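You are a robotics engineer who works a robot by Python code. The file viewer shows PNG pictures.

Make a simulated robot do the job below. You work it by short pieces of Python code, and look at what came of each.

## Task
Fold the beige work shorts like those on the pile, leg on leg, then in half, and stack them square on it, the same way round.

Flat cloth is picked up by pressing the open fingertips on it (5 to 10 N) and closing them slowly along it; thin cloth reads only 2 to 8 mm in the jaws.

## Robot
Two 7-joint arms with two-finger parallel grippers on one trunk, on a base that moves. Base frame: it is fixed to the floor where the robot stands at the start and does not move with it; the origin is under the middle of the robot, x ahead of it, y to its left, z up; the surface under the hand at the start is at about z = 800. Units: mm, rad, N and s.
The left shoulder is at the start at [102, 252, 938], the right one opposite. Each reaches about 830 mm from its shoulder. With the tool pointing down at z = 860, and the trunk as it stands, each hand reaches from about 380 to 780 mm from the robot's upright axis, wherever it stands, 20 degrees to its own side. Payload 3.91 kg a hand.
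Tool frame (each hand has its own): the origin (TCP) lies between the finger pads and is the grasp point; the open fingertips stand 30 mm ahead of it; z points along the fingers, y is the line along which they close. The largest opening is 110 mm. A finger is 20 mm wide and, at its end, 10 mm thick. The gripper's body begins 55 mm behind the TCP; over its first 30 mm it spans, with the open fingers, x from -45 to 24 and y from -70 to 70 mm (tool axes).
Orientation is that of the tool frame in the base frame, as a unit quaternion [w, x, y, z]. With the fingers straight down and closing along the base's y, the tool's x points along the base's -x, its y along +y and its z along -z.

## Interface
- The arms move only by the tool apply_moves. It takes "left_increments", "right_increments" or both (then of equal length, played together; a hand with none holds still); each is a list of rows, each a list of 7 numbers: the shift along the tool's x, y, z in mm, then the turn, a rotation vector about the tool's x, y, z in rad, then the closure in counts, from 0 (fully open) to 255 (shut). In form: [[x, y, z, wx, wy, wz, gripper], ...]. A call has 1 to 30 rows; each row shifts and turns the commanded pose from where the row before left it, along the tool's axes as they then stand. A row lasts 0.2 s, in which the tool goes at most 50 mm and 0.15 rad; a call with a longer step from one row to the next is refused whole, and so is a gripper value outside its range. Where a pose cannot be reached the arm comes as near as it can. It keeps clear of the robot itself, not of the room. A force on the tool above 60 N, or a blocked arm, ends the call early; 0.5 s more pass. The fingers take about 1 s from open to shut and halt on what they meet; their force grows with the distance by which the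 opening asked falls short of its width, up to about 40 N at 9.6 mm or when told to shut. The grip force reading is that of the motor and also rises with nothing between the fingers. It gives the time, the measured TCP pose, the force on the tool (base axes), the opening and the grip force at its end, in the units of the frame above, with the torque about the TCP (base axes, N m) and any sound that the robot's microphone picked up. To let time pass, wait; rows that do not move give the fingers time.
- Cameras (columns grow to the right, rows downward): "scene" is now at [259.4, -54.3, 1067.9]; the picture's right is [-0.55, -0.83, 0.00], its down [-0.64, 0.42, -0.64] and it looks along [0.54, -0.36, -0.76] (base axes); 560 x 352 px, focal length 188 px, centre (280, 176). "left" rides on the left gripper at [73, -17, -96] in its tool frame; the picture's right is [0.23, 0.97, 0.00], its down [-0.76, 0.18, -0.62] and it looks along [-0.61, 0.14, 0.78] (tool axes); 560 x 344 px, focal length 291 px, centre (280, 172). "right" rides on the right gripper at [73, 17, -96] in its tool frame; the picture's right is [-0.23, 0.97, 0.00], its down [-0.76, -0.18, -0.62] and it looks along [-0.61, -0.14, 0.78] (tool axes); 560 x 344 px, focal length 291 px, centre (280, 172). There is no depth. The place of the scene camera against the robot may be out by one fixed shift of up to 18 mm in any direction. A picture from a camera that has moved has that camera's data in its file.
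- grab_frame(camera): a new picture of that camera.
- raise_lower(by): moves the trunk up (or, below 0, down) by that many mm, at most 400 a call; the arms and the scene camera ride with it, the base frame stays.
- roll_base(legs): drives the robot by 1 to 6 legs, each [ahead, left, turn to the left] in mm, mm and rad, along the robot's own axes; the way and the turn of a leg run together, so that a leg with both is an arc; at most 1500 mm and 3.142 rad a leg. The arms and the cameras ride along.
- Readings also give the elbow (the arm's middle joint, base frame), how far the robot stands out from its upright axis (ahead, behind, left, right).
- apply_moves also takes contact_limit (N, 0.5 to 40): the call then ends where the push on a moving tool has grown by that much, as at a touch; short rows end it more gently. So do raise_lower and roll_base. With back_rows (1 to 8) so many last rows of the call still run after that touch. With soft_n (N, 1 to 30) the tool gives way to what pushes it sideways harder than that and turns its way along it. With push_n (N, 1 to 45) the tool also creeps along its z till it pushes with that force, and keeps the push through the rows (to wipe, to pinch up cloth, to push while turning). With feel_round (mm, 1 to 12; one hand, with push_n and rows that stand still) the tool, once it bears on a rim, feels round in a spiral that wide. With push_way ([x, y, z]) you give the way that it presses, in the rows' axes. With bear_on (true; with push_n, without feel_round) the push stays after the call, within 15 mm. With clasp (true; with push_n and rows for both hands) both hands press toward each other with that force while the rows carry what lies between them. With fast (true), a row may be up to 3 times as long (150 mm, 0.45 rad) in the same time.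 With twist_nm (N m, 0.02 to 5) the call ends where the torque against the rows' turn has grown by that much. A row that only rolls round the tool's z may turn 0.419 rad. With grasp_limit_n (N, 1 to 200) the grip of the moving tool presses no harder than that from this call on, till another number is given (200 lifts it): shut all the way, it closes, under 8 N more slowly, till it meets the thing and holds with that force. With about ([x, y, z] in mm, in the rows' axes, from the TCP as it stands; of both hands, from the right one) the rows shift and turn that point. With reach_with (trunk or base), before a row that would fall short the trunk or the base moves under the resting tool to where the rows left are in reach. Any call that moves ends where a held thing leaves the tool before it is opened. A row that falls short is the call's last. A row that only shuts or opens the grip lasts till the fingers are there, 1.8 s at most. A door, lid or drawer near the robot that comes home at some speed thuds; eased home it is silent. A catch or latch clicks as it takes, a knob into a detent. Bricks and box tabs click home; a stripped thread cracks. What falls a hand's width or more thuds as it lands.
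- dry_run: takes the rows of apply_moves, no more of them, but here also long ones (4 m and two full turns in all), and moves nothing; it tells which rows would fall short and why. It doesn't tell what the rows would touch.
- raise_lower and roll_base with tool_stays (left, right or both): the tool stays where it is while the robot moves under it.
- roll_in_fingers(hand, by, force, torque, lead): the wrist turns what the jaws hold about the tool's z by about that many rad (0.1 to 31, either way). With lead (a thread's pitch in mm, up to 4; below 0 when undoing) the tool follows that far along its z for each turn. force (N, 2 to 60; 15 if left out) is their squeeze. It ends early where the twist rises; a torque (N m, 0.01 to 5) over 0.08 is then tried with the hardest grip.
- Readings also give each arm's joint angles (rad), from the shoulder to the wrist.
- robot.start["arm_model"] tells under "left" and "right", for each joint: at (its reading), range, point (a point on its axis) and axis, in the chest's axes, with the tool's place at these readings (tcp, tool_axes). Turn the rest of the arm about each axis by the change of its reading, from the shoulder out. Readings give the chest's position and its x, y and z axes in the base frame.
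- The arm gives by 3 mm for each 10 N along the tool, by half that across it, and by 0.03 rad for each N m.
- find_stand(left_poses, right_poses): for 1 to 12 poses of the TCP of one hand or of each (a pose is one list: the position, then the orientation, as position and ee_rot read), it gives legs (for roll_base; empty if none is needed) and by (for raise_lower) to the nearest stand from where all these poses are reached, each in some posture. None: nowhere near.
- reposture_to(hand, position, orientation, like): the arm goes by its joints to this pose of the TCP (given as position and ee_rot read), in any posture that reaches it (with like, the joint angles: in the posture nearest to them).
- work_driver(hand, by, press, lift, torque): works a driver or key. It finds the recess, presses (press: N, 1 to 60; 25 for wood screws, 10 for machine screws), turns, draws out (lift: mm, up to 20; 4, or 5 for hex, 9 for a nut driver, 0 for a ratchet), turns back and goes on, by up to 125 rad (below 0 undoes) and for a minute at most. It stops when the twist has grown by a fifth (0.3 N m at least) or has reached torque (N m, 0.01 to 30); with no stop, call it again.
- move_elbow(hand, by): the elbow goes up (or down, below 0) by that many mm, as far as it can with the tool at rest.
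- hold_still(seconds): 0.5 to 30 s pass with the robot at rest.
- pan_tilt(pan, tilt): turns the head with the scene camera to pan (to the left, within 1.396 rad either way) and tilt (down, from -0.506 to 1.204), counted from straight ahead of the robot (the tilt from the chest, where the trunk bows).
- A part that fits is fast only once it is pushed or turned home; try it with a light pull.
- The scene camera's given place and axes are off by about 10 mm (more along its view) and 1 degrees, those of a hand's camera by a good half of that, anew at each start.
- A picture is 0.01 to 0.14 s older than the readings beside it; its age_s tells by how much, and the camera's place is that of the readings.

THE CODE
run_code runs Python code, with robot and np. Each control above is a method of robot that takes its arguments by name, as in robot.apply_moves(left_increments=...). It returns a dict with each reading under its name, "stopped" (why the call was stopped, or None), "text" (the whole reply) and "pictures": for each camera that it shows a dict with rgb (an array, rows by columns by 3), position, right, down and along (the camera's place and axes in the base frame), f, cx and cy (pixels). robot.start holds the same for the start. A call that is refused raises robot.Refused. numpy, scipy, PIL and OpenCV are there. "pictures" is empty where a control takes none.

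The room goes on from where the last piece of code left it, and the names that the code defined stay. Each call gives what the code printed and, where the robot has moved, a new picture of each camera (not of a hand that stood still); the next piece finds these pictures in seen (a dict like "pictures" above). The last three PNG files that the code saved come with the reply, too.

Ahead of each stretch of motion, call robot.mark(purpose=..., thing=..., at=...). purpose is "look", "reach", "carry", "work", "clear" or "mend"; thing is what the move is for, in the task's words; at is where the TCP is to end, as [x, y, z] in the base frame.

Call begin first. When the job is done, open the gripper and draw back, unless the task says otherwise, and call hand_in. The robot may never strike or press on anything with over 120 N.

Request:
begin()

```text
The code runs in /workdir/runs/start0.
time: 0.0
left_position: [555.6, 135.7, 1092.2]
left_ee_rot: [0.001, -0.001, 1.0, 0.001]
left_ft_force: [0.0, 0.0, 0.0]
left_torque: [0.0, 0.0, 0.0]
left_width: 110.0
left_finger_force: 0.1
left_joint angles: [2.916, 0.311, -1.595, 1.072, 2.068, -2.014, 0.867]
left_elbow: [360.1, 324.9, 1137.1]
right_position: [449.4, -300.9, 1133.2]
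right_ee_rot: [0.003, 0.004, 1.0, 0.0]
right_ft_force: [0.0, 0.0, 0.0]
right_torque: [0.0, 0.0, 0.0]
right_width: 110.0
right_finger_force: 0.1
right_joint angles: [0.408, 2.501, 0.808, 1.442, 2.459, -1.899, 0.562]
right_elbow: [198.1, -434.0, 1201.0]
trunk travel left (down, up): [-197.0, 317.0]
robot x, y, heading: [-1.1, -1.9, 0.003]
stands out: [610.0, 320.0, 390.0, 510.0]
chest position: [86.4, -0.2, 950.2]
chest axes: [[0.7756, 0.0, -0.6312], [0.0, 1.0, 0.0], [0.6312, 0.0, 0.7756]]
head pan, tilt: [-0.585, 0.871]
at 0 s; pictures: scene, right, left
```

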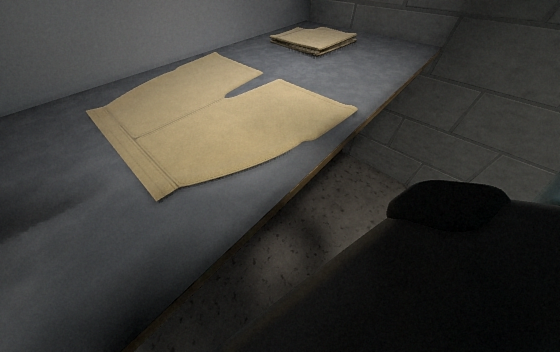

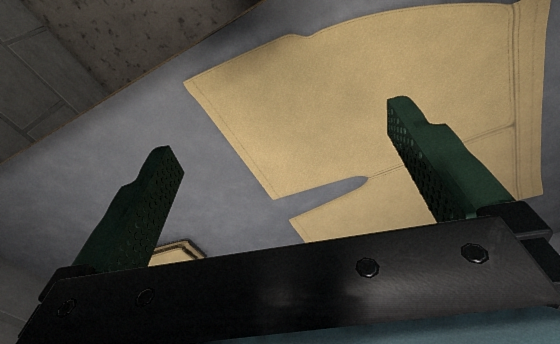

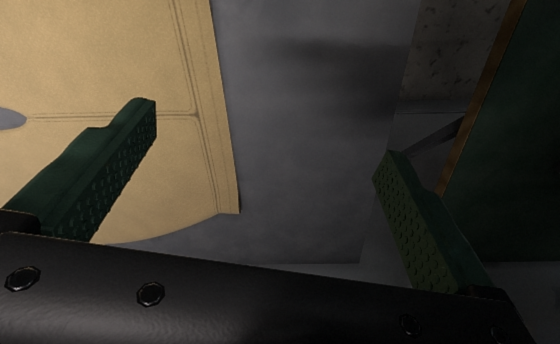

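```python
from PIL import Image
import cv2
print(robot.start.keys())
for k,p in robot.start['pictures'].items():
    print(k, {a:(b if a!='rgb' else b.shape) for a,b in p.items()})
print(robot.start['arm_model'])
def up(p,name,s=3,box=None,gamma=1.0):
    im=p['rgb'] if isinstance(p,dict) else p
    if box is not None: im=im[box[1]:box[3],box[0]:box[2]]
    im=(255*(im/255.)**gamma).astype(np.uint8)
    im=cv2.resize(im,None,fx=s,fy=s,interpolation=cv2.INTER_CUBIC)
    Image.fromarray(im).save(name)
P0=robot.start['pictures']
up(P0['scene'],'a.png',3,gamma=0.7)
up(P0['scene'],'b.png',10,box=(255,15,375,70),gamma=0.8)
```

```text
dict_keys(['stopped', 'text', 'time', 'left_position', 'left_ee_rot', 'left_ft_force', 'left_torque', 'left_width', 'left_finger_force', 'left_joint angles', 'left_elbow', 'right_position', 'right_ee_rot', 'right_ft_force', 'right_torque', 'right_width', 'right_finger_force', 'right_joint angles', 'right_elbow', 'trunk travel left (down, up)', 'robot x, y, heading', 'stands out', 'chest position', 'chest axes', 'head pan, tilt', 'pictures', 'arm_model'])
scene {'position': array([ 259.4,  -54.3, 1067.9]), 'right': array([-0.5515, -0.8342,  0.    ]), 'down': array([-0.6381,  0.4219, -0.6441]), 'along': array([ 0.5373, -0.3552, -0.7649]), 'f': 188.3, 'cx': 280.0, 'cy': 176.0, 'age_s': 0.044, 'rgb': (352, 560, 3)}
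right {'position': array([ 377. , -282.9, 1228.4]), 'right': array([0.236 , 0.9717, 0.0015]), 'down': array([ 0.7562, -0.1846,  0.6277]), 'along': array([ 0.6102, -0.1471, -0.7784]), 'f': 291.4, 'cx': 280.0, 'cy': 172.0, 'age_s': 0.046, 'rgb': (344, 560, 3)}
left {'position': array([ 482.3,  119.4, 1187.3]), 'right': array([-2.273e-01,  9.738e-01,  4.000e-04]), 'down': array([0.7597, 0.1771, 0.6257]), 'along': array([ 0.6092,  0.1426, -0.78  ]), 'f': 291.4, 'cx': 280.0, 'cy': 172.0, 'age_s': 0.044, 'rgb': (344, 560, 3)}
{'left': {'at': [2.91592, 0.31119, -1.59471, 1.07076, 2.06734, -2.01359, 0.86656], 'range': [[-1.15192, 2.96706], [-0.40143, 2.56563], [-2.56563, 2.56563], [0.03491, 2.51327], [-2.86234, 2.86234], [-2.00713, 2.00713], [-3.00197, 3.00197]], 'point': [[20.0, 182.0, 0.0], [20.0, 252.0, 0.0], [41.3, 282.6, 92.6], [93.7, 325.3, 317.6], [115.9, 279.4, 406.8], [154.0, 135.6, 553.4], [188.9, 135.6, 510.8]], 'axis': [[0.0, -1.0, 0.0], [-0.9746, 0.0, 0.2238], [-0.213, -0.3061, -0.9278], [0.9727, 0.0227, -0.2308], [-0.1826, 0.6884, -0.7019], [-0.5891, -0.6482, -0.4824], [-0.6329, -0.001, 0.7742]], 'slides': [False, False, False, False, False, False, False], 'tcp': [274.3, 135.8, 406.3], 'tool_axes': [[-0.7742, -0.001, -0.6329], [-0.0014, 1.0, 0.0001], [0.6329, 0.001, -0.7742]]}, 'right': {'at': [0.40771, 2.50036, 0.80826, 1.44129, 2.45865, -1.89839, 0.5613], 'range': [[-1.15192, 2.96706], [-0.40143, 2.56563], [-2.56563, 2.56563], [0.03491, 2.51327], [-2.86234, 2.86234], [-2.00713, 2.00713], [-3.00197, 3.00197]], 'point': [[20.0, -182.0, 0.0], [20.0, -252.0, 0.0], [-11.7, -311.7, 73.5], [-71.8, -433.7, 265.0], [-42.0, -404.8, 359.0], [45.3, -300.9, 517.8], [80.2, -300.9, 475.3]], 'axis': [[0.0, -1.0, 0.0], [-0.9181, 0.0, -0.3964], [-0.3177, -0.5981, 0.7357], [-0.8276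, 0.5536, 0.0927], [0.4179, 0.4974, 0.7602], [0.4054, -0.851, 0.3339], [0.6354, -0.0003, -0.7722]], 'slides': [False, False, False, False, False, False, False], 'tcp': [166.0, -301.0, 371.1], 'tool_axes': [[-0.7722, 0.0083, -0.6353], [0.0066, 1.0, 0.0051], [0.6354, -0.0003, -0.7722]]}}
at 0 s; pictures: a.png, b.png
```

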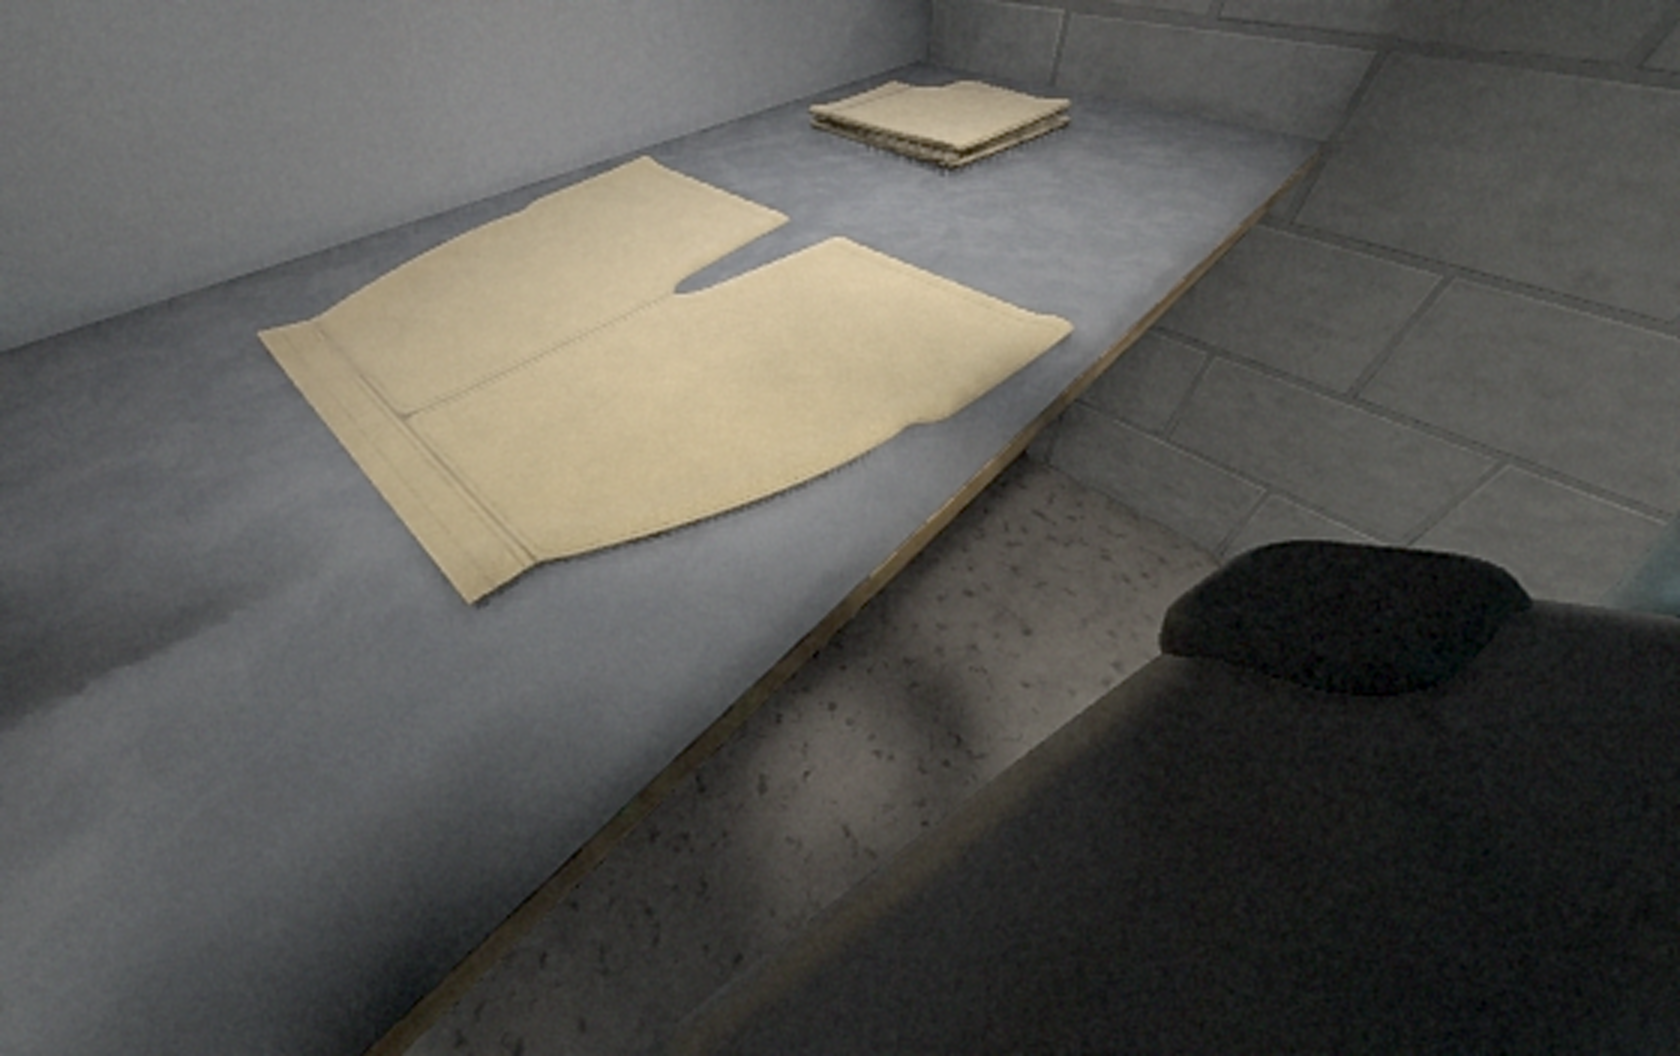

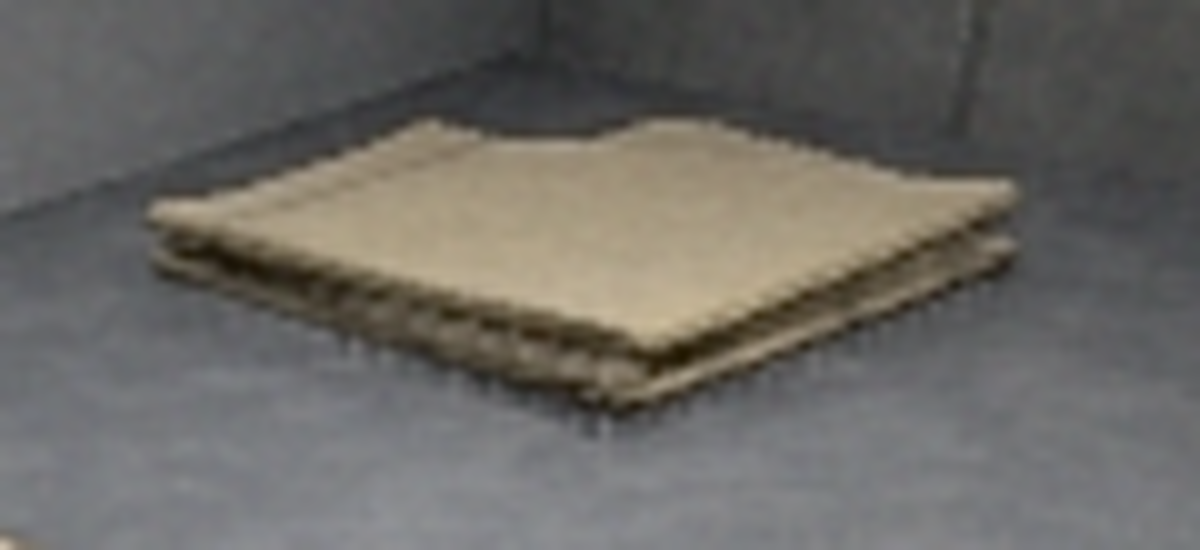

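```python
from scipy.spatial.transform import Rotation as Rot
def ray(p,u,v):
    return np.array(p['along'])+np.array(p['right'])*(u-p['cx'])/p['f']+np.array(p['down'])*(v-p['cy'])/p['f']
def unp(p,u,v,z=800):
    d=ray(p,u,v);o=np.array(p['position']);return o+d*(z-o[2])/d[2]
def proj(p,X):
    X=np.array(X,float)-p['position']
    a=X@p['along'];return np.stack([p['cx']+p['f']*(X@p['right'])/a,p['cy']+p['f']*(X@p['down'])/a],-1)
def ortho(p,z=800,xr=(300,1100),yr=(-1100,300),s=1.0,name=None,gamma=0.8,grid=100,pts=None):
    xs=np.arange(xr[1],xr[0],-1/s);ys=np.arange(yr[1],yr[0],-1/s)
    Y,X=np.meshgrid(ys,xs)
    W=np.stack([X,Y,np.full_like(X,z)],-1)
    uv=proj(p,W).astype(np.float32)
    im=cv2.remap(p['rgb'].astype(np.uint8),uv[...,0]-0.5,uv[...,1]-0.5,cv2.INTER_CUBIC)
    im[((W-p['position'])@p['along'])<=0]=0
    im=(255*(im/255.)**gamma).astype(np.uint8)
    if grid:
        ov=im.copy()
        for x in range(int(np.ceil(xr[0]/grid)*grid),xr[1],grid):
            r=int((xr[1]-x)*s);cv2.line(ov,(0,r),(im.shape[1],r),(0,255,255),1);cv2.putText(im,str(x),(2,r-2),0,0.45,(255,255,0),1);cv2.putText(ov,str(x),(2,r-2),0,0.45,(255,255,0),1)
        for y in range(int(np.ceil(yr[0]/grid)*grid),yr[1],grid):
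            c=int((yr[1]-y)*s);cv2.line(ov,(c,0),(c,im.shape[0]),(0,255,255),1);cv2.putText(im,str(y),(c+2,12),0,0.45,(255,255,0),1);cv2.putText(ov,str(y),(c+2,12),0,0.45,(255,255,0),1)
        im=cv2.addWeighted(im,0.75,ov,0.25,0)
    if pts is not None:
        for q in pts: cv2.circle(im,(int((yr[1]-q[1])*s),int((xr[1]-q[0])*s)),3,(255,0,0),-1)
    if name: Image.fromarray(im).save(name)
    return im
def avg(cam,n=6):
    ps=[robot.grab_frame(camera=cam)['pictures'][cam] for i in range(n)]
    p=dict(ps[-1]);p['rgb']=np.mean([q['rgb'].astype(float) for q in ps],0).round().astype(np.uint8)
    for k in('position','right','down','along'):p[k]=np.array(p[k],float)
    return p
S0=avg('scene');R0=avg('right');L0=avg('left')
ortho(S0,name='a.png');ortho(R0,name='b.png');ortho(L0,name='c.png');
```

```text
at 0 s; pictures: a.png, b.png, c.png
```

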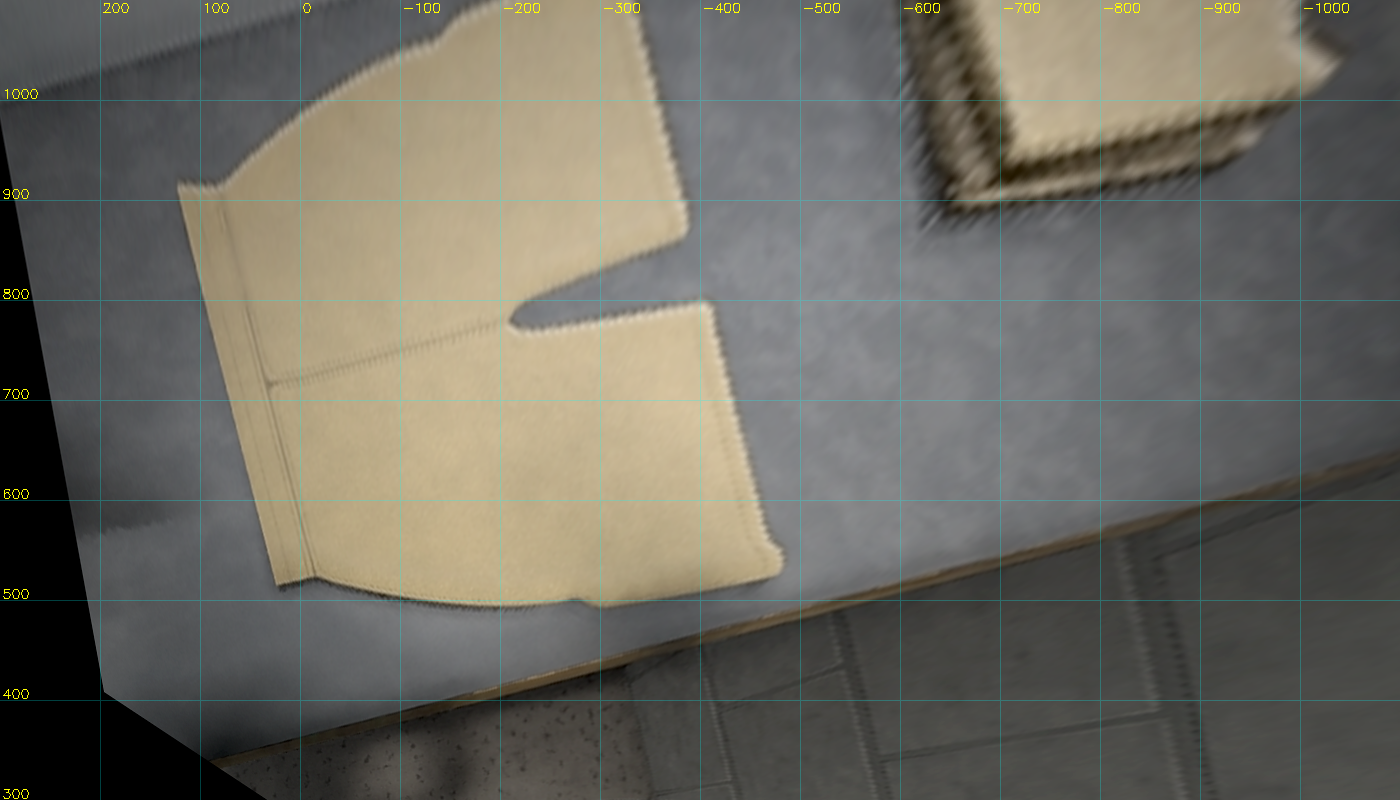

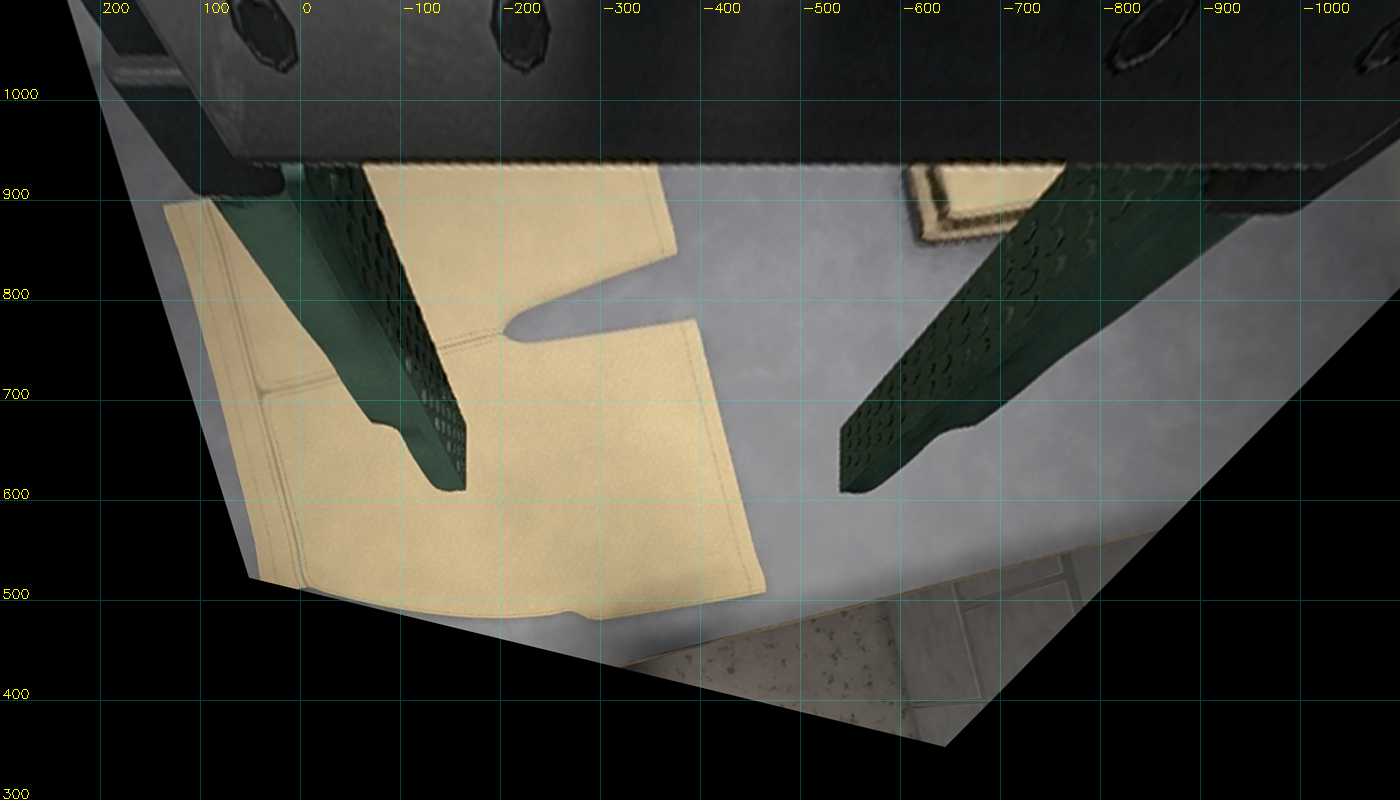

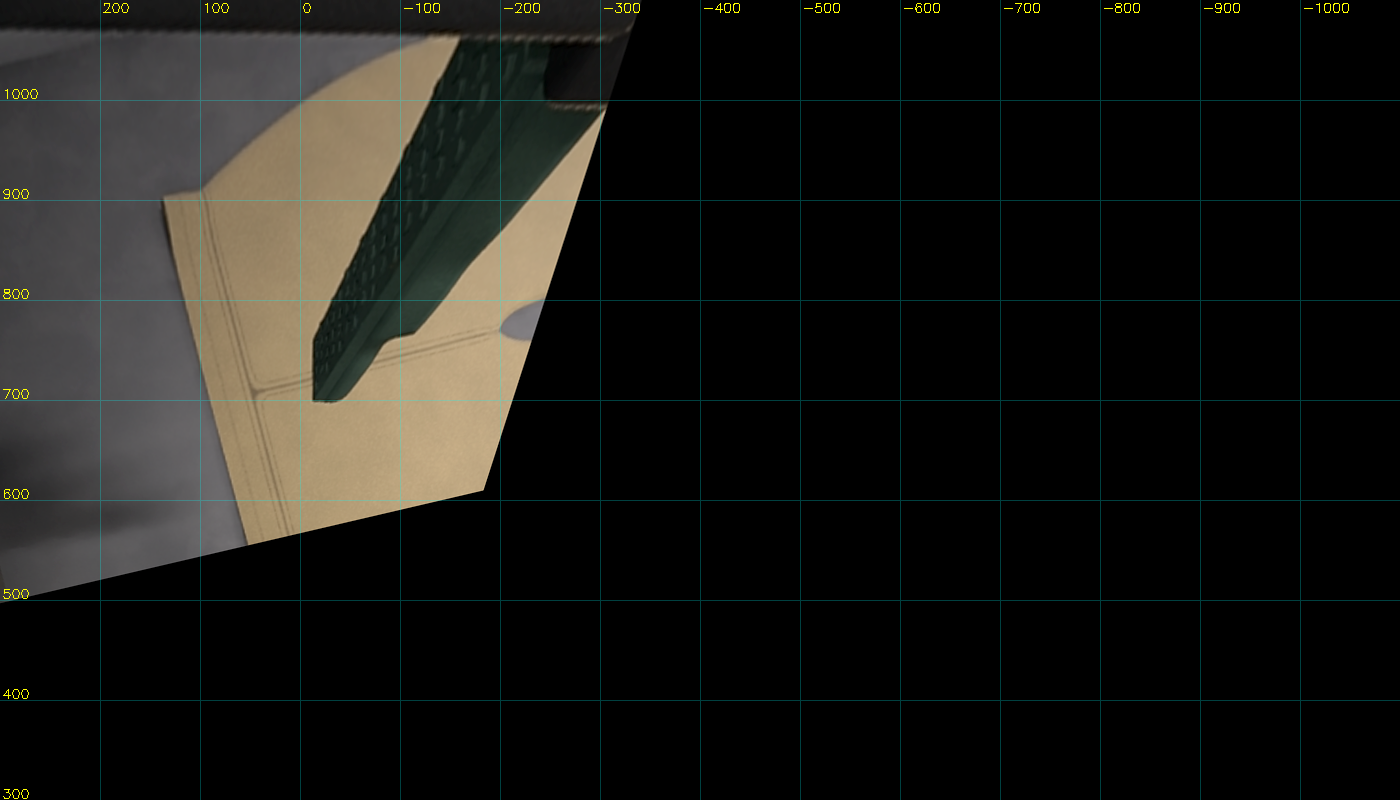

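```python
ortho(S0,z=803,xr=(250,1500),yr=(-1400,400),s=0.8,name='a.png');
ortho(S0,z=832,xr=(750,1250),yr=(-1050,-450),s=2,name='b.png');
up(S0,'c.png',12,box=(260,18,370,62),gamma=0.9)
```

```text
at 0 s; pictures: a.png, b.png, c.png
```

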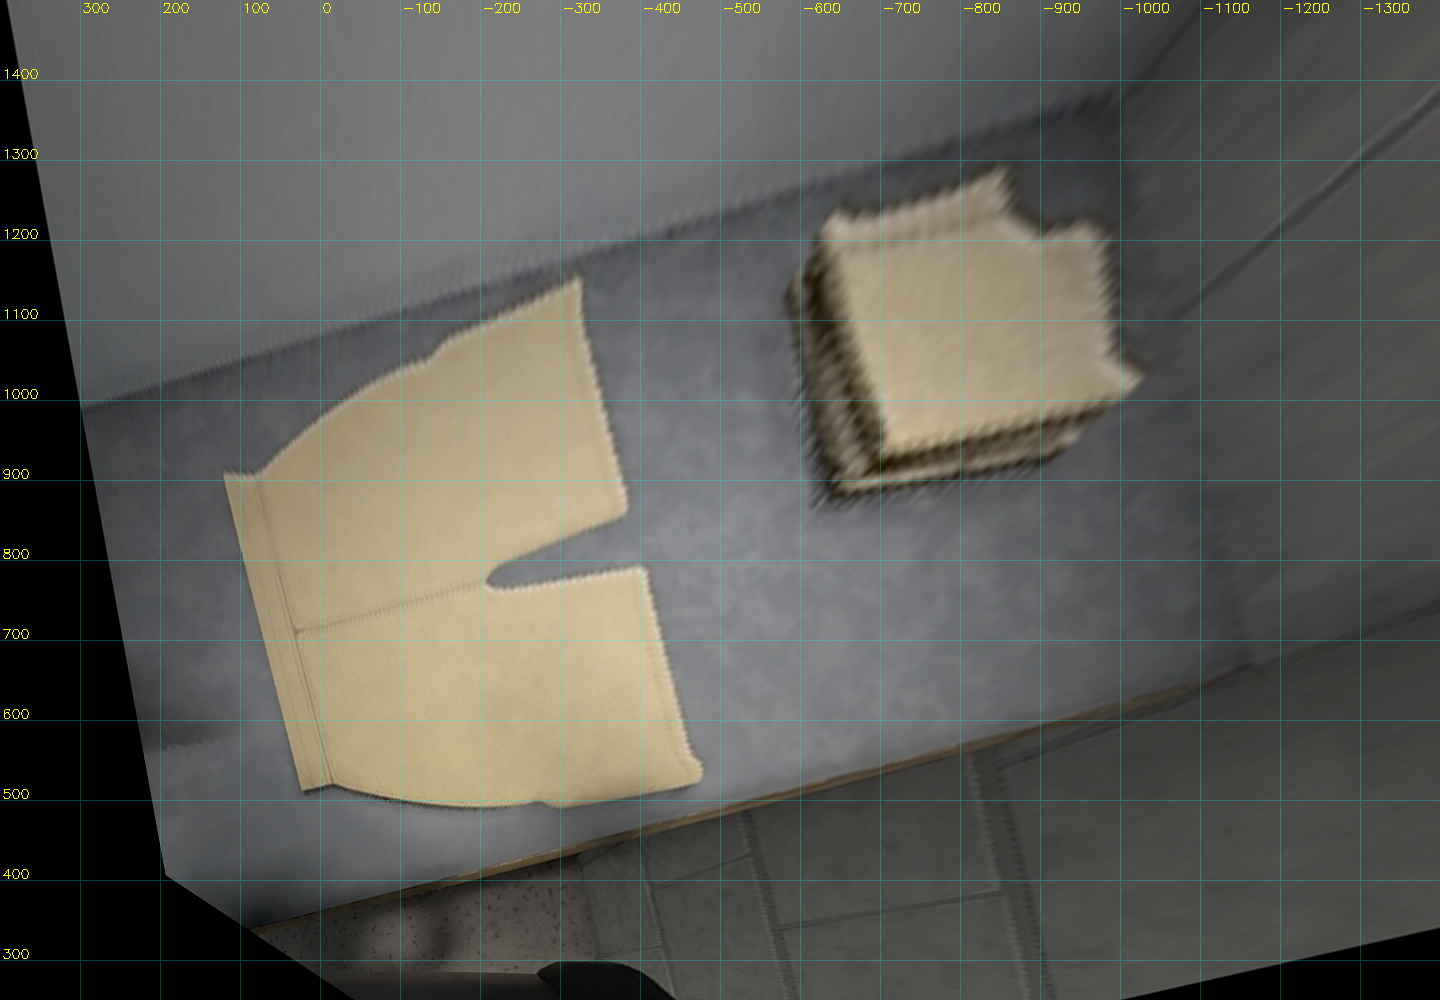

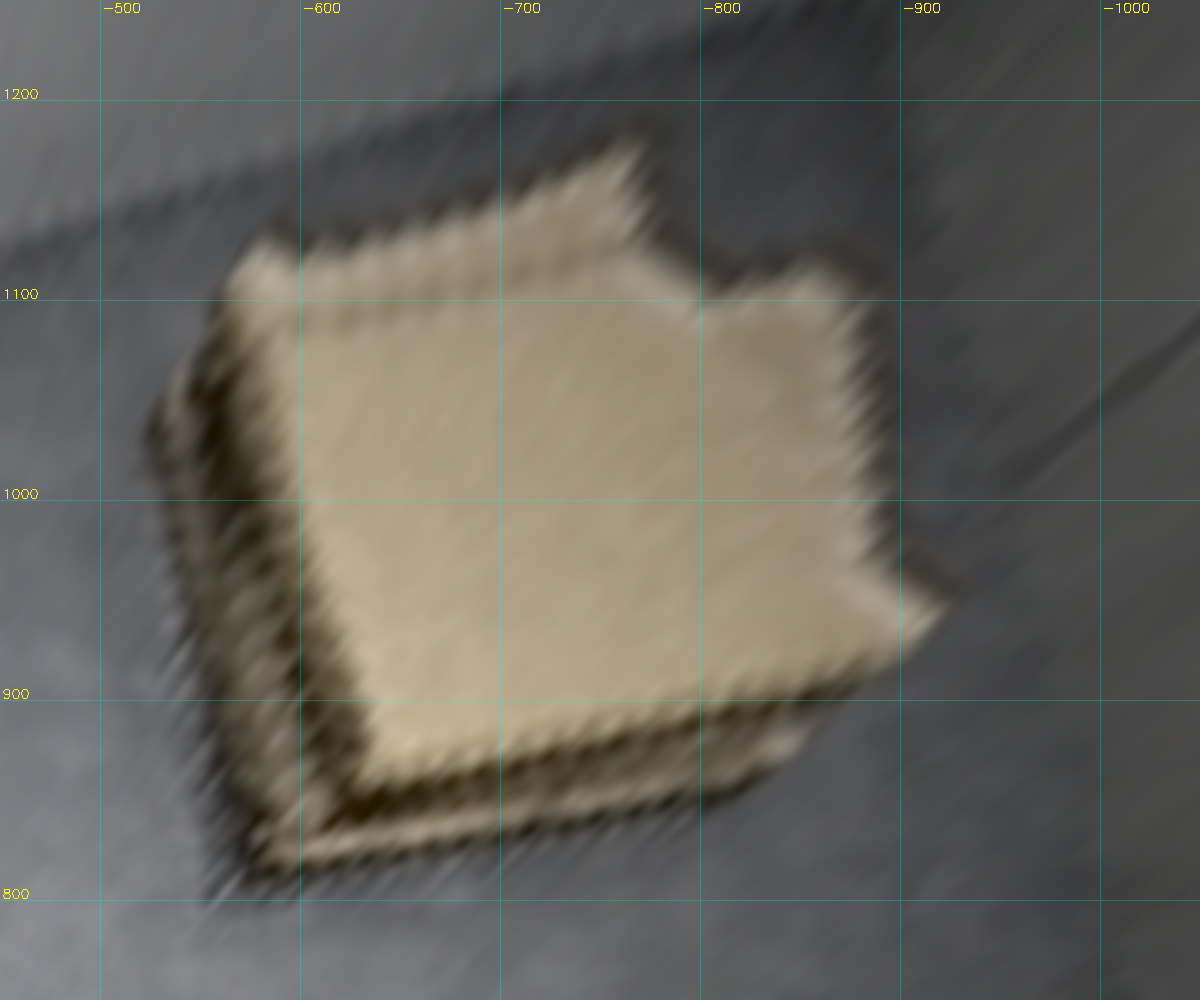

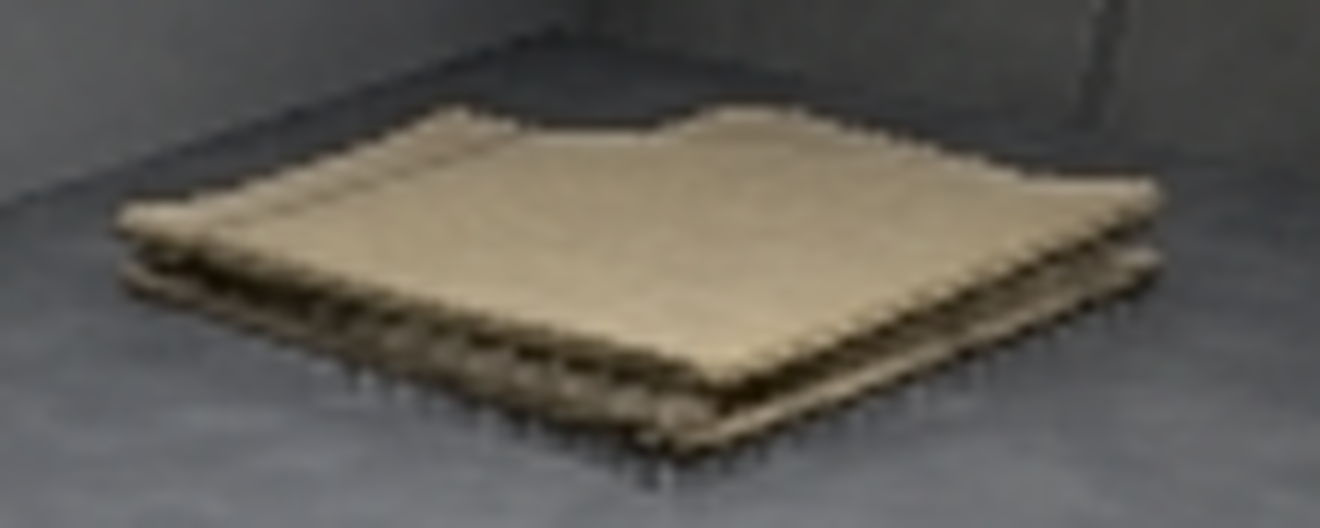

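```python
TH=np.radians(14.0)
U=np.array([np.cos(TH),np.sin(TH),0]);V=np.array([-np.sin(TH),np.cos(TH),0]);Z=np.array([0,0,1.])
def W(u,v,z): return U*u+V*v+Z*z
def T(p): p=np.array(p,float); return np.array([p@U,p@V,p[2]])
def Rtool(yaw=0,tilt=0,roll=0):
    # yaw about z relative to table; tilt>0: fingers lean to point ahead (about the closing line); roll about heading
    R0=np.diag([-1.,1,-1])
    return Rot.from_euler('z',TH+np.radians(yaw)).as_matrix()@Rot.from_euler('x',np.radians(roll)).as_matrix()@Rot.from_euler('y',-np.radians(tilt)).as_matrix()@R0
def q_of(R):
    q=Rot.from_matrix(R).as_quat();return [q[3],q[0],q[1],q[2]]
def R_of(q): return Rot.from_quat([q[1],q[2],q[3],q[0]]).as_matrix()
def pose(tip,R): return list(np.array(tip)-30*R[:,2])+q_of(R)
print(Rtool(0,30)[:,2])
for n,p in dict(wfar=(900,136),wnear=(510,38),crotch=(769,-200),hno=(508,-465),hni=(780,-396),hfi=(847,-377),hfo=(1125,-308),edge1=(435,-320),edge2=(570,-860),wall=(1075,10),pile=(858,-620)).items(): print(n,T([*p,0]).round())
for tilt in (0,15,30,45):
    r=robot.find_stand(left_poses=[pose(W(875,-110,800),Rtool(0,tilt)),pose(W(530,-110,810),Rtool(0,0))],right_poses=[pose(W(980,-535,800),Rtool(0,tilt)),pose(W(420,-535,810),Rtool(0,0))])
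    print(tilt,r)
```

```text
[ 0.48514786  0.12096095 -0.8660254 ]
wfar [906. -86.   0.]
wnear [504. -87.   0.]
crotch [ 698. -380.    0.]
hno [ 380. -574.    0.]
hni [ 661. -573.    0.]
hfi [ 731. -571.    0.]
hfo [1017. -571.    0.]
edge1 [ 345. -416.    0.]
edge2 [ 345. -972.    0.]
wall [1045. -250.    0.]
pile [ 683. -809.    0.]
0 {'stopped': None, 'text': 'legs: None\nby: None', 'legs': None, 'by': None, 'pictures': {}}
15 {'stopped': None, 'text': 'legs: None\nby: None', 'legs': None, 'by': None, 'pictures': {}}
30 {'stopped': None, 'text': 'legs: [[300.0, 75.0, 0.0], [0.0, 0.0, 0.262]]\nby: 200.0', 'legs': [[300.0, 75.0, 0.0], [0.0, 0.0, 0.262]], 'by': 200.0, 'pictures': {}}
45 {'stopped': None, 'text': 'legs: [[225.0, 0.0, 0.0], [0.0, 0.0, 0.262]]\nby: 100.0', 'legs': [[225.0, 0.0, 0.0], [0.0, 0.0, 0.262]], 'by': 100.0, 'pictures': {}}
at 0 s; pictures: scene
```

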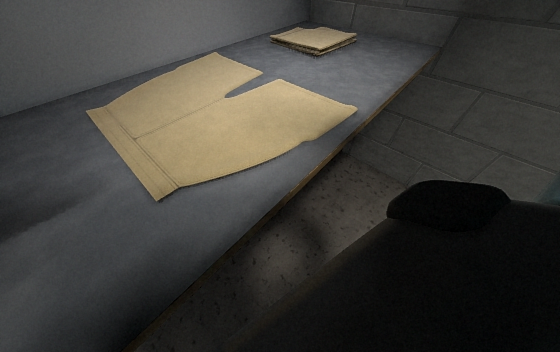

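```python
robot.mark(purpose="look",thing="room between the base and the table",at=[555.6,135.7,1092.2])
r=robot.pan_tilt(pan=0.0,tilt=1.204)
print(r['text'])
S1=avg('scene')
print({k:v for k,v in S1.items() if k!='rgb'})
up(S1,'a.png',3,gamma=0.5)
```

```text
time: 1.4
left_position: [555.6, 135.7, 1092.2]
left_ee_rot: [0.001, -0.001, 1.0, 0.001]
left_ft_force: [-0.1, 0.3, 0.0]
left_torque: [-0.04, -0.01, 0.0]
left_width: 110.0
left_finger_force: 0.0
left_joint angles: [2.916, 0.311, -1.595, 1.072, 2.068, -2.014, 0.867]
left_elbow: [360.1, 324.9, 1137.1]
right_position: [449.4, -300.9, 1133.2]
right_ee_rot: [0.003, 0.004, 1.0, 0.0]
right_ft_force: [-0.1, 0.0, 0.0]
right_torque: [0.0, -0.01, 0.0]
right_width: 110.0
right_finger_force: 0.1
right_joint angles: [0.408, 2.501, 0.808, 1.442, 2.459, -1.899, 0.562]
right_elbow: [198.1, -434.0, 1201.0]
trunk travel left (down, up): [-197.0, 317.0]
robot x, y, heading: [-1.1, -1.9, 0.003]
stands out: [610.0, 320.0, 390.0, 510.0]
chest position: [86.4, -0.2, 950.2]
chest axes: [[0.7756, 0.0, -0.6312], [0.0, 1.0, 0.0], [0.6312, 0.0, 0.7756]]
head pan, tilt: [-0.002, 1.201]
{'position': array([ 2.4510e+02, -1.0000e-01,  1.0402e+03]), 'right': array([-0.0012, -1.    ,  0.    ]), 'down': array([-0.9323,  0.0011, -0.3617]), 'along': array([ 3.617e-01, -4.000e-04, -9.323e-01]), 'f': 188.3, 'cx': 280.0, 'cy': 176.0, 'age_s': 0.041}
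at 1 s; pictures: scene, a.png
```

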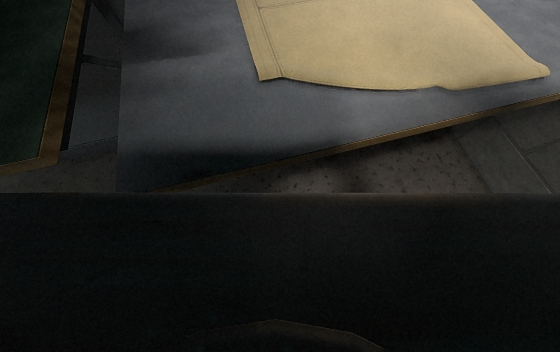

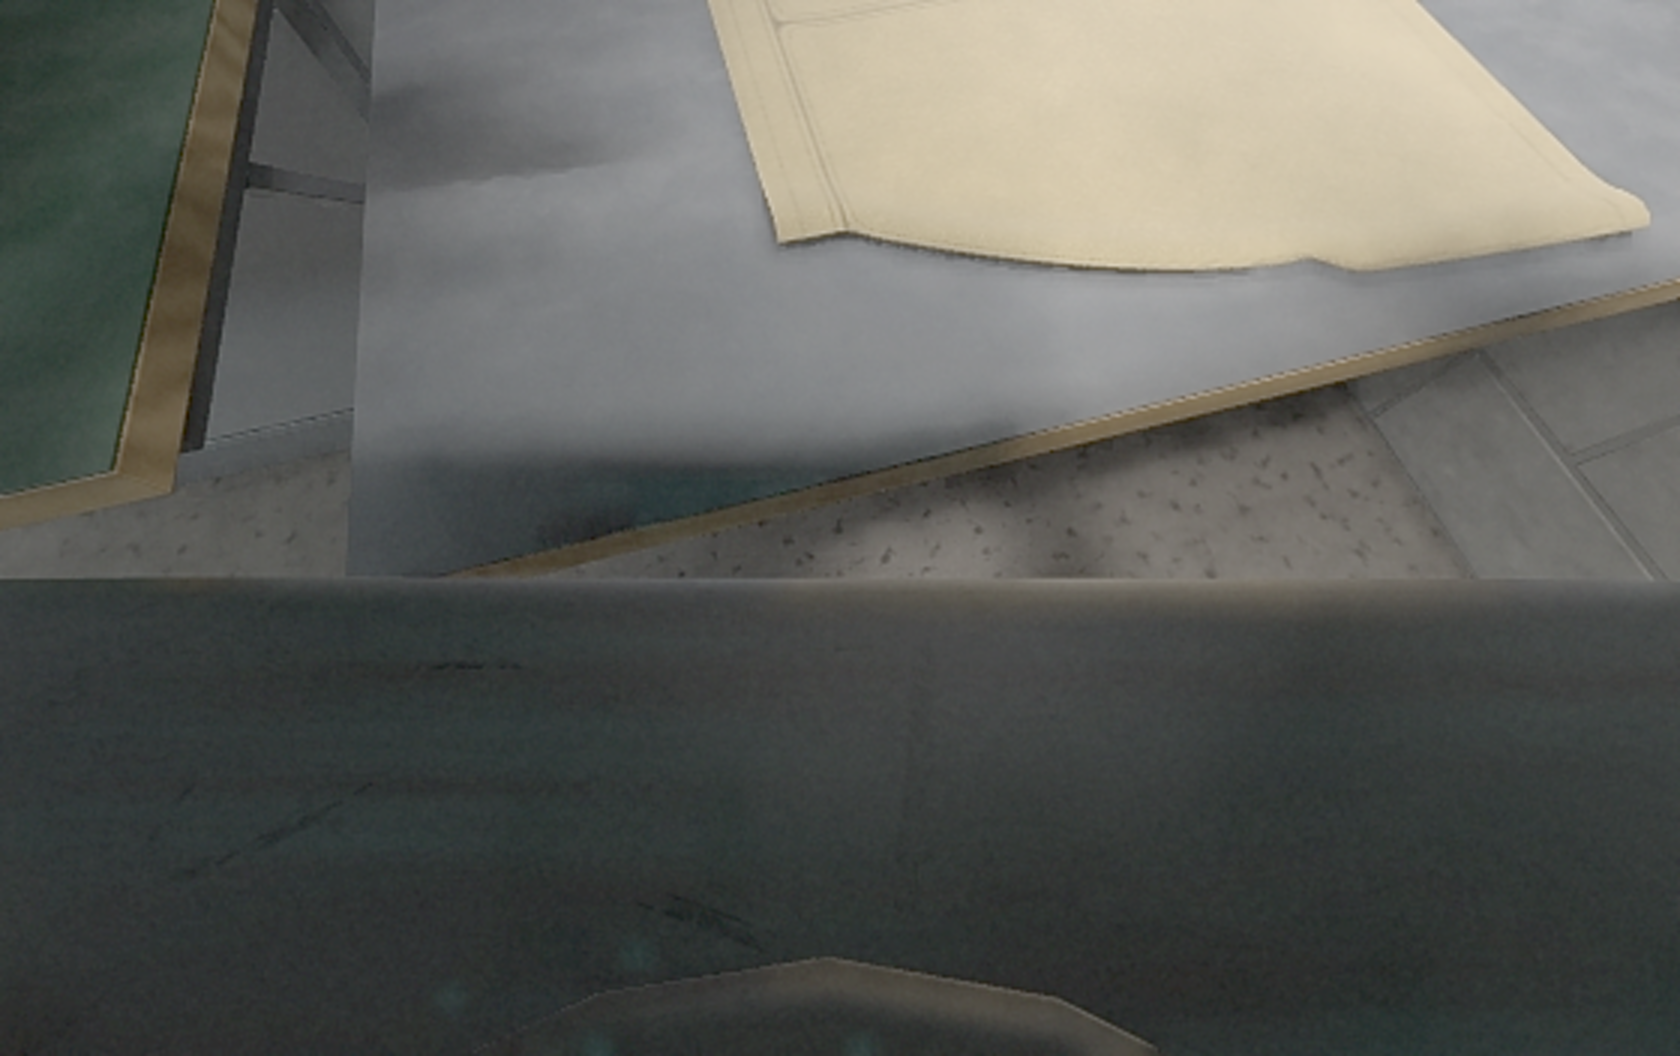

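```python
state=dict(r)
def upd(r):
    global state
    state=dict(state);state.update({k:v for k,v in r.items() if k!='pictures'});return r
def cur(h): return np.array(state[h+'_position'],float),R_of(state[h+'_ee_rot'])
def cnt(w): return float(np.clip(round(255*(1-w/110.)),0,255))
def rows_from(p,R,targets):
    rows=[]
    for (p2,R2,g) in targets:
        rows.append([*(R.T@(p2-p)),*Rot.from_matrix(R.T@R2).as_rotvec(),g]);p,R=p2,R2
    return [[float(x) for x in row] for row in rows]
def base_T(x,y,h):
    M=np.eye(4);M[:3,:3]=Rot.from_euler('z',h).as_matrix();M[:2,3]=x,y;return M
def stand(u,v,hd=0):
    p=W(u,v,0);return base_T(p[0],p[1],TH+np.radians(hd))
def as_if(B,p,R):
    M=base_T(*state['robot x, y, heading'])@np.linalg.inv(B)
    return M[:3,:3]@p+M[:3,3],M[:3,:3]@R
def tcp(tip,R): return np.array(tip)-30*R[:,2]
def dry(B=None,**hs):
    kw={}
    for h,tg in hs.items():
        tg=[(*(as_if(B,p,R) if B is not None else (p,R)),0) for p,R,*_ in tg]
        kw[h+'_increments']=rows_from(*cur(h),tg)
    return robot.dry_run(**kw)
for b in (100,130,160,190):
  for tilt in (20,30,40):
    R=Rtool(0,tilt)
    d=dry(stand(b,-330),right=[(tcp(W(995,-540,900),R),R),(tcp(W(995,-540,800),R),R)])
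    print(b,tilt,d['text'])
print(d.keys())
```

```text
100 20 right hand would fall short: row 1, 2 (row 1: joint 2 at its end (1 is at the shoulder); short by 317.0 mm and 0.227 rad; no clear posture reaches the last pose from here; it does with the base 200.0 mm ahead and 0.0 to the left; with reach_with the robot looks for a place from which the rows are in reach)
100 30 right hand would fall short: row 1, 2 (row 1: joint 2 at its end (1 is at the shoulder); short by 286.0 mm and 0.314 rad; no clear posture reaches the last pose from here; it does with the base 100.0 mm ahead and 0.0 to the left; with reach_with the robot looks for a place from which the rows are in reach)
100 40 right hand would fall short: row 1, 2 (row 1: joint 2 at its end (1 is at the shoulder); short by 242.0 mm and 0.349 rad; the last pose is in reach with the trunk moved by -50.0 mm; with reach_with the robot looks for a place from which the rows are in reach)
130 20 right hand would fall short: row 1, 2 (row 1: joint 2 at its end (1 is at the shoulder); short by 279.0 mm and 0.209 rad; no clear posture reaches the last pose from here; it does with the base 100.0 mm ahead and 0.0 to the left; with reach_with the robot looks for a place from which the rows are in reach)
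130 30 right hand would fall short: row 1, 2 (row 1: joint 2 at its end (1 is at the shoulder); short by 245.0 mm and 0.279 rad; the last pose is in reach with the trunk moved by -100.0 mm; with reach_with the robot looks for a place from which the rows are in reach)
130 40 right hand would fall short: row 1, 2 (row 1: joint 2 at its end (1 is at the shoulder); short by 195.0 mm and 0.297 rad; another posture of the arm reaches the last pose; with reach_with the robot looks for a place from which the rows are in reach)
160 20 right hand would fall short: row 1, 2 (row 1: joint 2 at its end (1 is at the shoulder); short by 243.0 mm and 0.192 rad; no clear posture reaches the last pose from here; it does with the base 100.0 mm ahead and 0.0 to the left; it does with the tool turned by [0.0, -0.524, 0.0] rad about the base axes; with reach_with the robot looks for a place from which the rows are in reach)
160 30 right hand would fall short: row 1, 2 (row 1: joint 2 at its end (1 is at the shoulder); short by 201.0 mm and 0.244 rad; another posture of the arm reaches the last pose; with reach_with the robot looks for a place from which the rows are in reach)
160 40 right hand would fall short: row 1, 2 (row 1: joint 2 at its end (1 is at the shoulder); short by 144.0 mm and 0.227 rad; another posture of the arm reaches the last pose; with reach_with the robot looks for a place from which the rows are in reach)
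190 20 right hand would fall short: row 1, 2 (row 1: joint 2 at its end (1 is at the shoulder); short by 203.0 mm and 0.175 rad; another posture of the arm reaches the last pose; with reach_with the robot looks for a place from which the rows are in reach)
190 30 right hand would fall short: row 1, 2 (row 1: joint 2 at its end (1 is at the shoulder); short by 154.0 mm and 0.192 rad; another posture of the arm reaches the last pose; with reach_with the robot looks for a place from which the rows are in reach)
190 40 right hand would fall short: row 1, 2 (row 1: joint 2 at its end (1 is at the shoulder); short by 91.0 mm and 0.14 rad; another posture of the arm reaches the last pose; with reach_with the robot looks for a place from which the rows are in reach)
dict_keys(['stopped', 'text', 'right hand would fall short', 'pictures'])
at 1 s; pictures: scene
```

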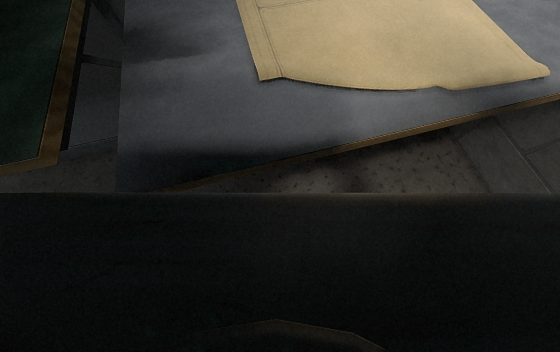

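```python
import time
AM=robot.start['arm_model']
def chest_now():
    M=np.eye(4);M[:3,:3]=np.array(state['chest axes']).T;M[:3,3]=state['chest position'];return M
def fk(h,q,full=False):
    m=AM[h];R=np.eye(3);t=np.zeros(3);pts=[];axs=[]
    for i in range(7):
        a=np.array(m['axis'][i]);a/=np.linalg.norm(a);p=np.array(m['point'][i])
        pts.append(R@p+t);axs.append(R@a)
        Ri=Rot.from_rotvec(a*(q[i]-m['at'][i])).as_matrix()
        t=R@(p-Ri@p)+t;R=R@Ri
    P=R@np.array(m['tcp'])+t;Rt=R@np.array(m['tool_axes']).T
    return (P,Rt,np.array(pts),np.array(axs)) if full else (P,Rt)
C0=chest_now()
for h in('left','right'):
    P,R=fk(h,state[h+'_joint angles']);print(C0[:3,:3]@P+C0[:3,3],q_of(C0[:3,:3]@R))
def zframe(z,y):
    z=np.array(z,float);z/=np.linalg.norm(z);y=np.array(y,float);y-=z*(y@z);y/=np.linalg.norm(y);return np.stack([np.cross(y,z),y,z],1)
t0=time.time()
for x in (300,250,200,170,140,110):
    R=zframe([-0.7,-0.7,0],[0.7,-0.7,0]) 
    R=zframe([-0.6,-0.8,0],[0,0,1])
    d=dry(left=[(tcp([x,0,790],R),R)])
    print(x,d['text'][:330])
print(time.time()-t0)
```

```text
[ 555.28280208  135.38482728 1091.99630436] [np.float64(0.0007232618002059496), np.float64(-0.0001021993279053721), np.float64(0.9999992355015577), np.float64(0.0009977193823700258)]
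[ 449.14590528 -301.00712773 1133.1711722 ] [np.float64(0.0022092248562476653), np.float64(0.004254447597848534), np.float64(0.9999882707043745), np.float64(-0.0006909810752224389)]
300 every row is in reach
250 every row is in reach
200 every row is in reach
170 every row is in reach
140 left hand would fall short: row 1 (row 1: the arm would meet the robot's body; short by 124.0 mm and 0.646 rad; the last pose is in reach with the trunk moved by 50.0 mm; with reach_with the robot looks for a place from which the rows are in reach)
110 left hand would fall short: row 1 (row 1: the arm would meet the robot's body; short by 196.0 mm and 0.977 rad; the last pose is in reach with the trunk moved by 100.0 mm; with reach_with the robot looks for a place from which the rows are in reach)
0.5928664207458496
at 1 s; pictures: scene
```

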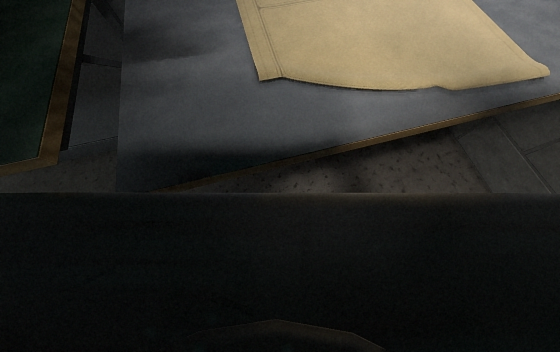

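```python
def clear_at(tip,R,h='left'):
    tg=[(tcp(np.array(tip)+[200,0,0],R),R,255),(tcp(tip,R),R,255)]
    d=robot.dry_run(**{h+'_increments':rows_from(*cur(h),tg)})['text']
    return ('every row' in d) or ('another posture' in d), d
for z in (900,850,800,750,700,600,500,400):
  for y in (0,120):
    R=zframe([-0.7,-0.7,-0.0 if z>650 else -0.9],[0,0,1])
    out=None
    for x in range(340,-20,-20):
        ok,d=clear_at([x,y,z],R)
        if ok: out=x
        elif out is not None: break
    print(z,y,out,d[28:110])
```

```text
900 0 260 row 1, 2 (row 1: joint 1, 6 at its end (1 is at the shoulder); short by 228.0 mm a
900 120 260 row 1, 2 (row 1: joint 1, 6 at its end (1 is at the shoulder); short by 200.0 mm a
850 0 220 row 1, 2 (row 1: joint 1, 6 at its end (1 is at the shoulder); short by 275.0 mm a
850 120 220 row 1, 2 (row 1: joint 1, 6 at its end (1 is at the shoulder); short by 260.0 mm a
800 0 180 row 1, 2 (row 1: joint 1, 6 at its end (1 is at the shoulder); short by 317.0 mm a
800 120 180 row 1, 2 (row 1: joint 1, 6 at its end (1 is at the shoulder); short by 307.0 mm a
750 0 140 row 2 (row 2: the arm would meet the robot's body; short by 11.0 mm and 0.0 rad; t
750 120 140 row 2 (row 2: the arm would meet the robot's body; short by 11.0 mm and 0.0 rad; t
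700 0 100 row 2 (row 2: the arm would meet the robot's body; short by 11.0 mm and 0.0 rad; t
700 120 100 row 2 (row 2: the arm would meet the robot's body; short by 11.0 mm and 0.0 rad; t
600 0 100 row 2 (row 2: joint 3, 4 at its end (1 is at the shoulder); short by 10.0 mm and 0
600 120 160 row 2 (row 2: joint 3, 7 at its end (1 is at the shoulder); short by 89.0 mm and 0
500 0 120 row 2 (row 2: joint 3, 7 at its end (1 is at the shoulder); short by 84.0 mm and 0
500 120 140 row 2 (row 2: joint 3, 7 at its end (1 is at the shoulder); short by 73.0 mm and 0
400 0 180 row 2 (row 2: the arm would meet the robot's body; short by 3.0 mm and 0.0 rad; th
400 120 240 row 2 (row 2: the arm would meet the robot's body; short by 3.0 mm and 0.0 rad; th
at 1 s; pictures: scene
```

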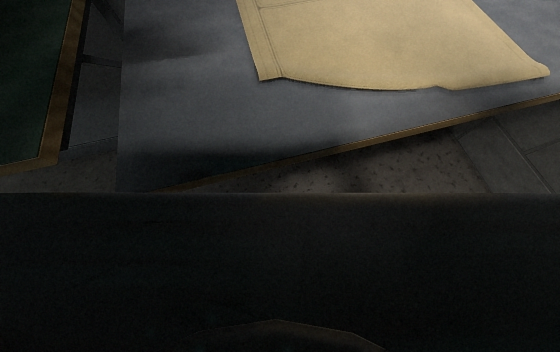

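```python
import re
def need(p,R,h='left'):
    d=robot.dry_run(**{h+'_increments':rows_from(*cur(h),[(p,R,0)])})['text']
    if 'every row' in d or 'another posture' in d: return 0
    m=re.search(r'trunk moved by (-?[\d.]+)',d)
    return float(m.group(1)) if m else None
sh=np.array([102,252,938.])
for el in (55,90):
    dv=np.array([np.cos(np.radians(el)),0,np.sin(np.radians(el))])
    R=zframe(dv,[0,1,0]);prev='x';out=[]
    for L in range(810,1200,10):
        n=need(sh+dv*L+[0,40,0],R)
        if n!=prev: out.append((L,n))
        prev=n
        if n is None: break
    print(el,out)
```

```text
55 [(810, 0), (830, 100.0), (850, 150.0), (880, 200.0), (910, 250.0), (940, 200.0), (960, 250.0), (980, 300.0)]
90 [(810, 50.0), (830, 100.0), (870, 150.0), (920, 200.0), (970, 250.0), (1040, 300.0), (1130, None)]
at 1 s; pictures: scene
```

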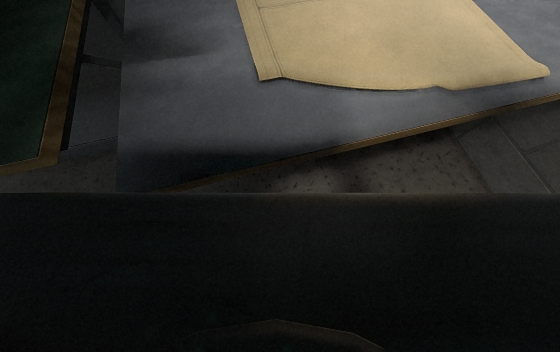

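```python
for z in (940,1100,1250,1400,1550,1700):
    prev='x';out=[]
    for x in range(500,1300,15):
        dv=np.array([x-150,0,max(0,z-1150)]);R=zframe(dv,[0,1,0])
        n=need(np.array([x,290,z]),R)
        if n!=prev: out.append((x,n))
        prev=n
        if n is None and x>900: break
    print(z,out)
```

```text
940 [(500, 150.0), (515, 100.0), (530, 50.0), (545, 0), (950, -100.0), (965, None)]
1100 [(500, 0), (920, None)]
1250 [(500, 0), (875, 50.0), (890, None)]
1400 [(500, 0), (800, 50.0), (815, 100.0), (830, 150.0), (845, 200.0), (860, 150.0), (905, None)]
1550 [(500, 0), (665, 100.0), (680, 150.0), (710, 200.0), (740, 250.0), (755, 150.0), (770, 200.0), (800, 150.0), (815, 300.0), (845, 150.0), (905, 300.0), (950, 150.0), (1010, 300.0), (1055, 150.0), (1160, 300.0), (1205, 150.0), (1295, 300.0)]
1700 [(500, 100.0), (515, 150.0), (575, 200.0), (620, 250.0), (650, 300.0), (665, 200.0), (680, 250.0), (710, 300.0), (965, 150.0), (995, 300.0), (1115, 150.0), (1130, 300.0), (1265, None)]
at 1 s; pictures: scene
```

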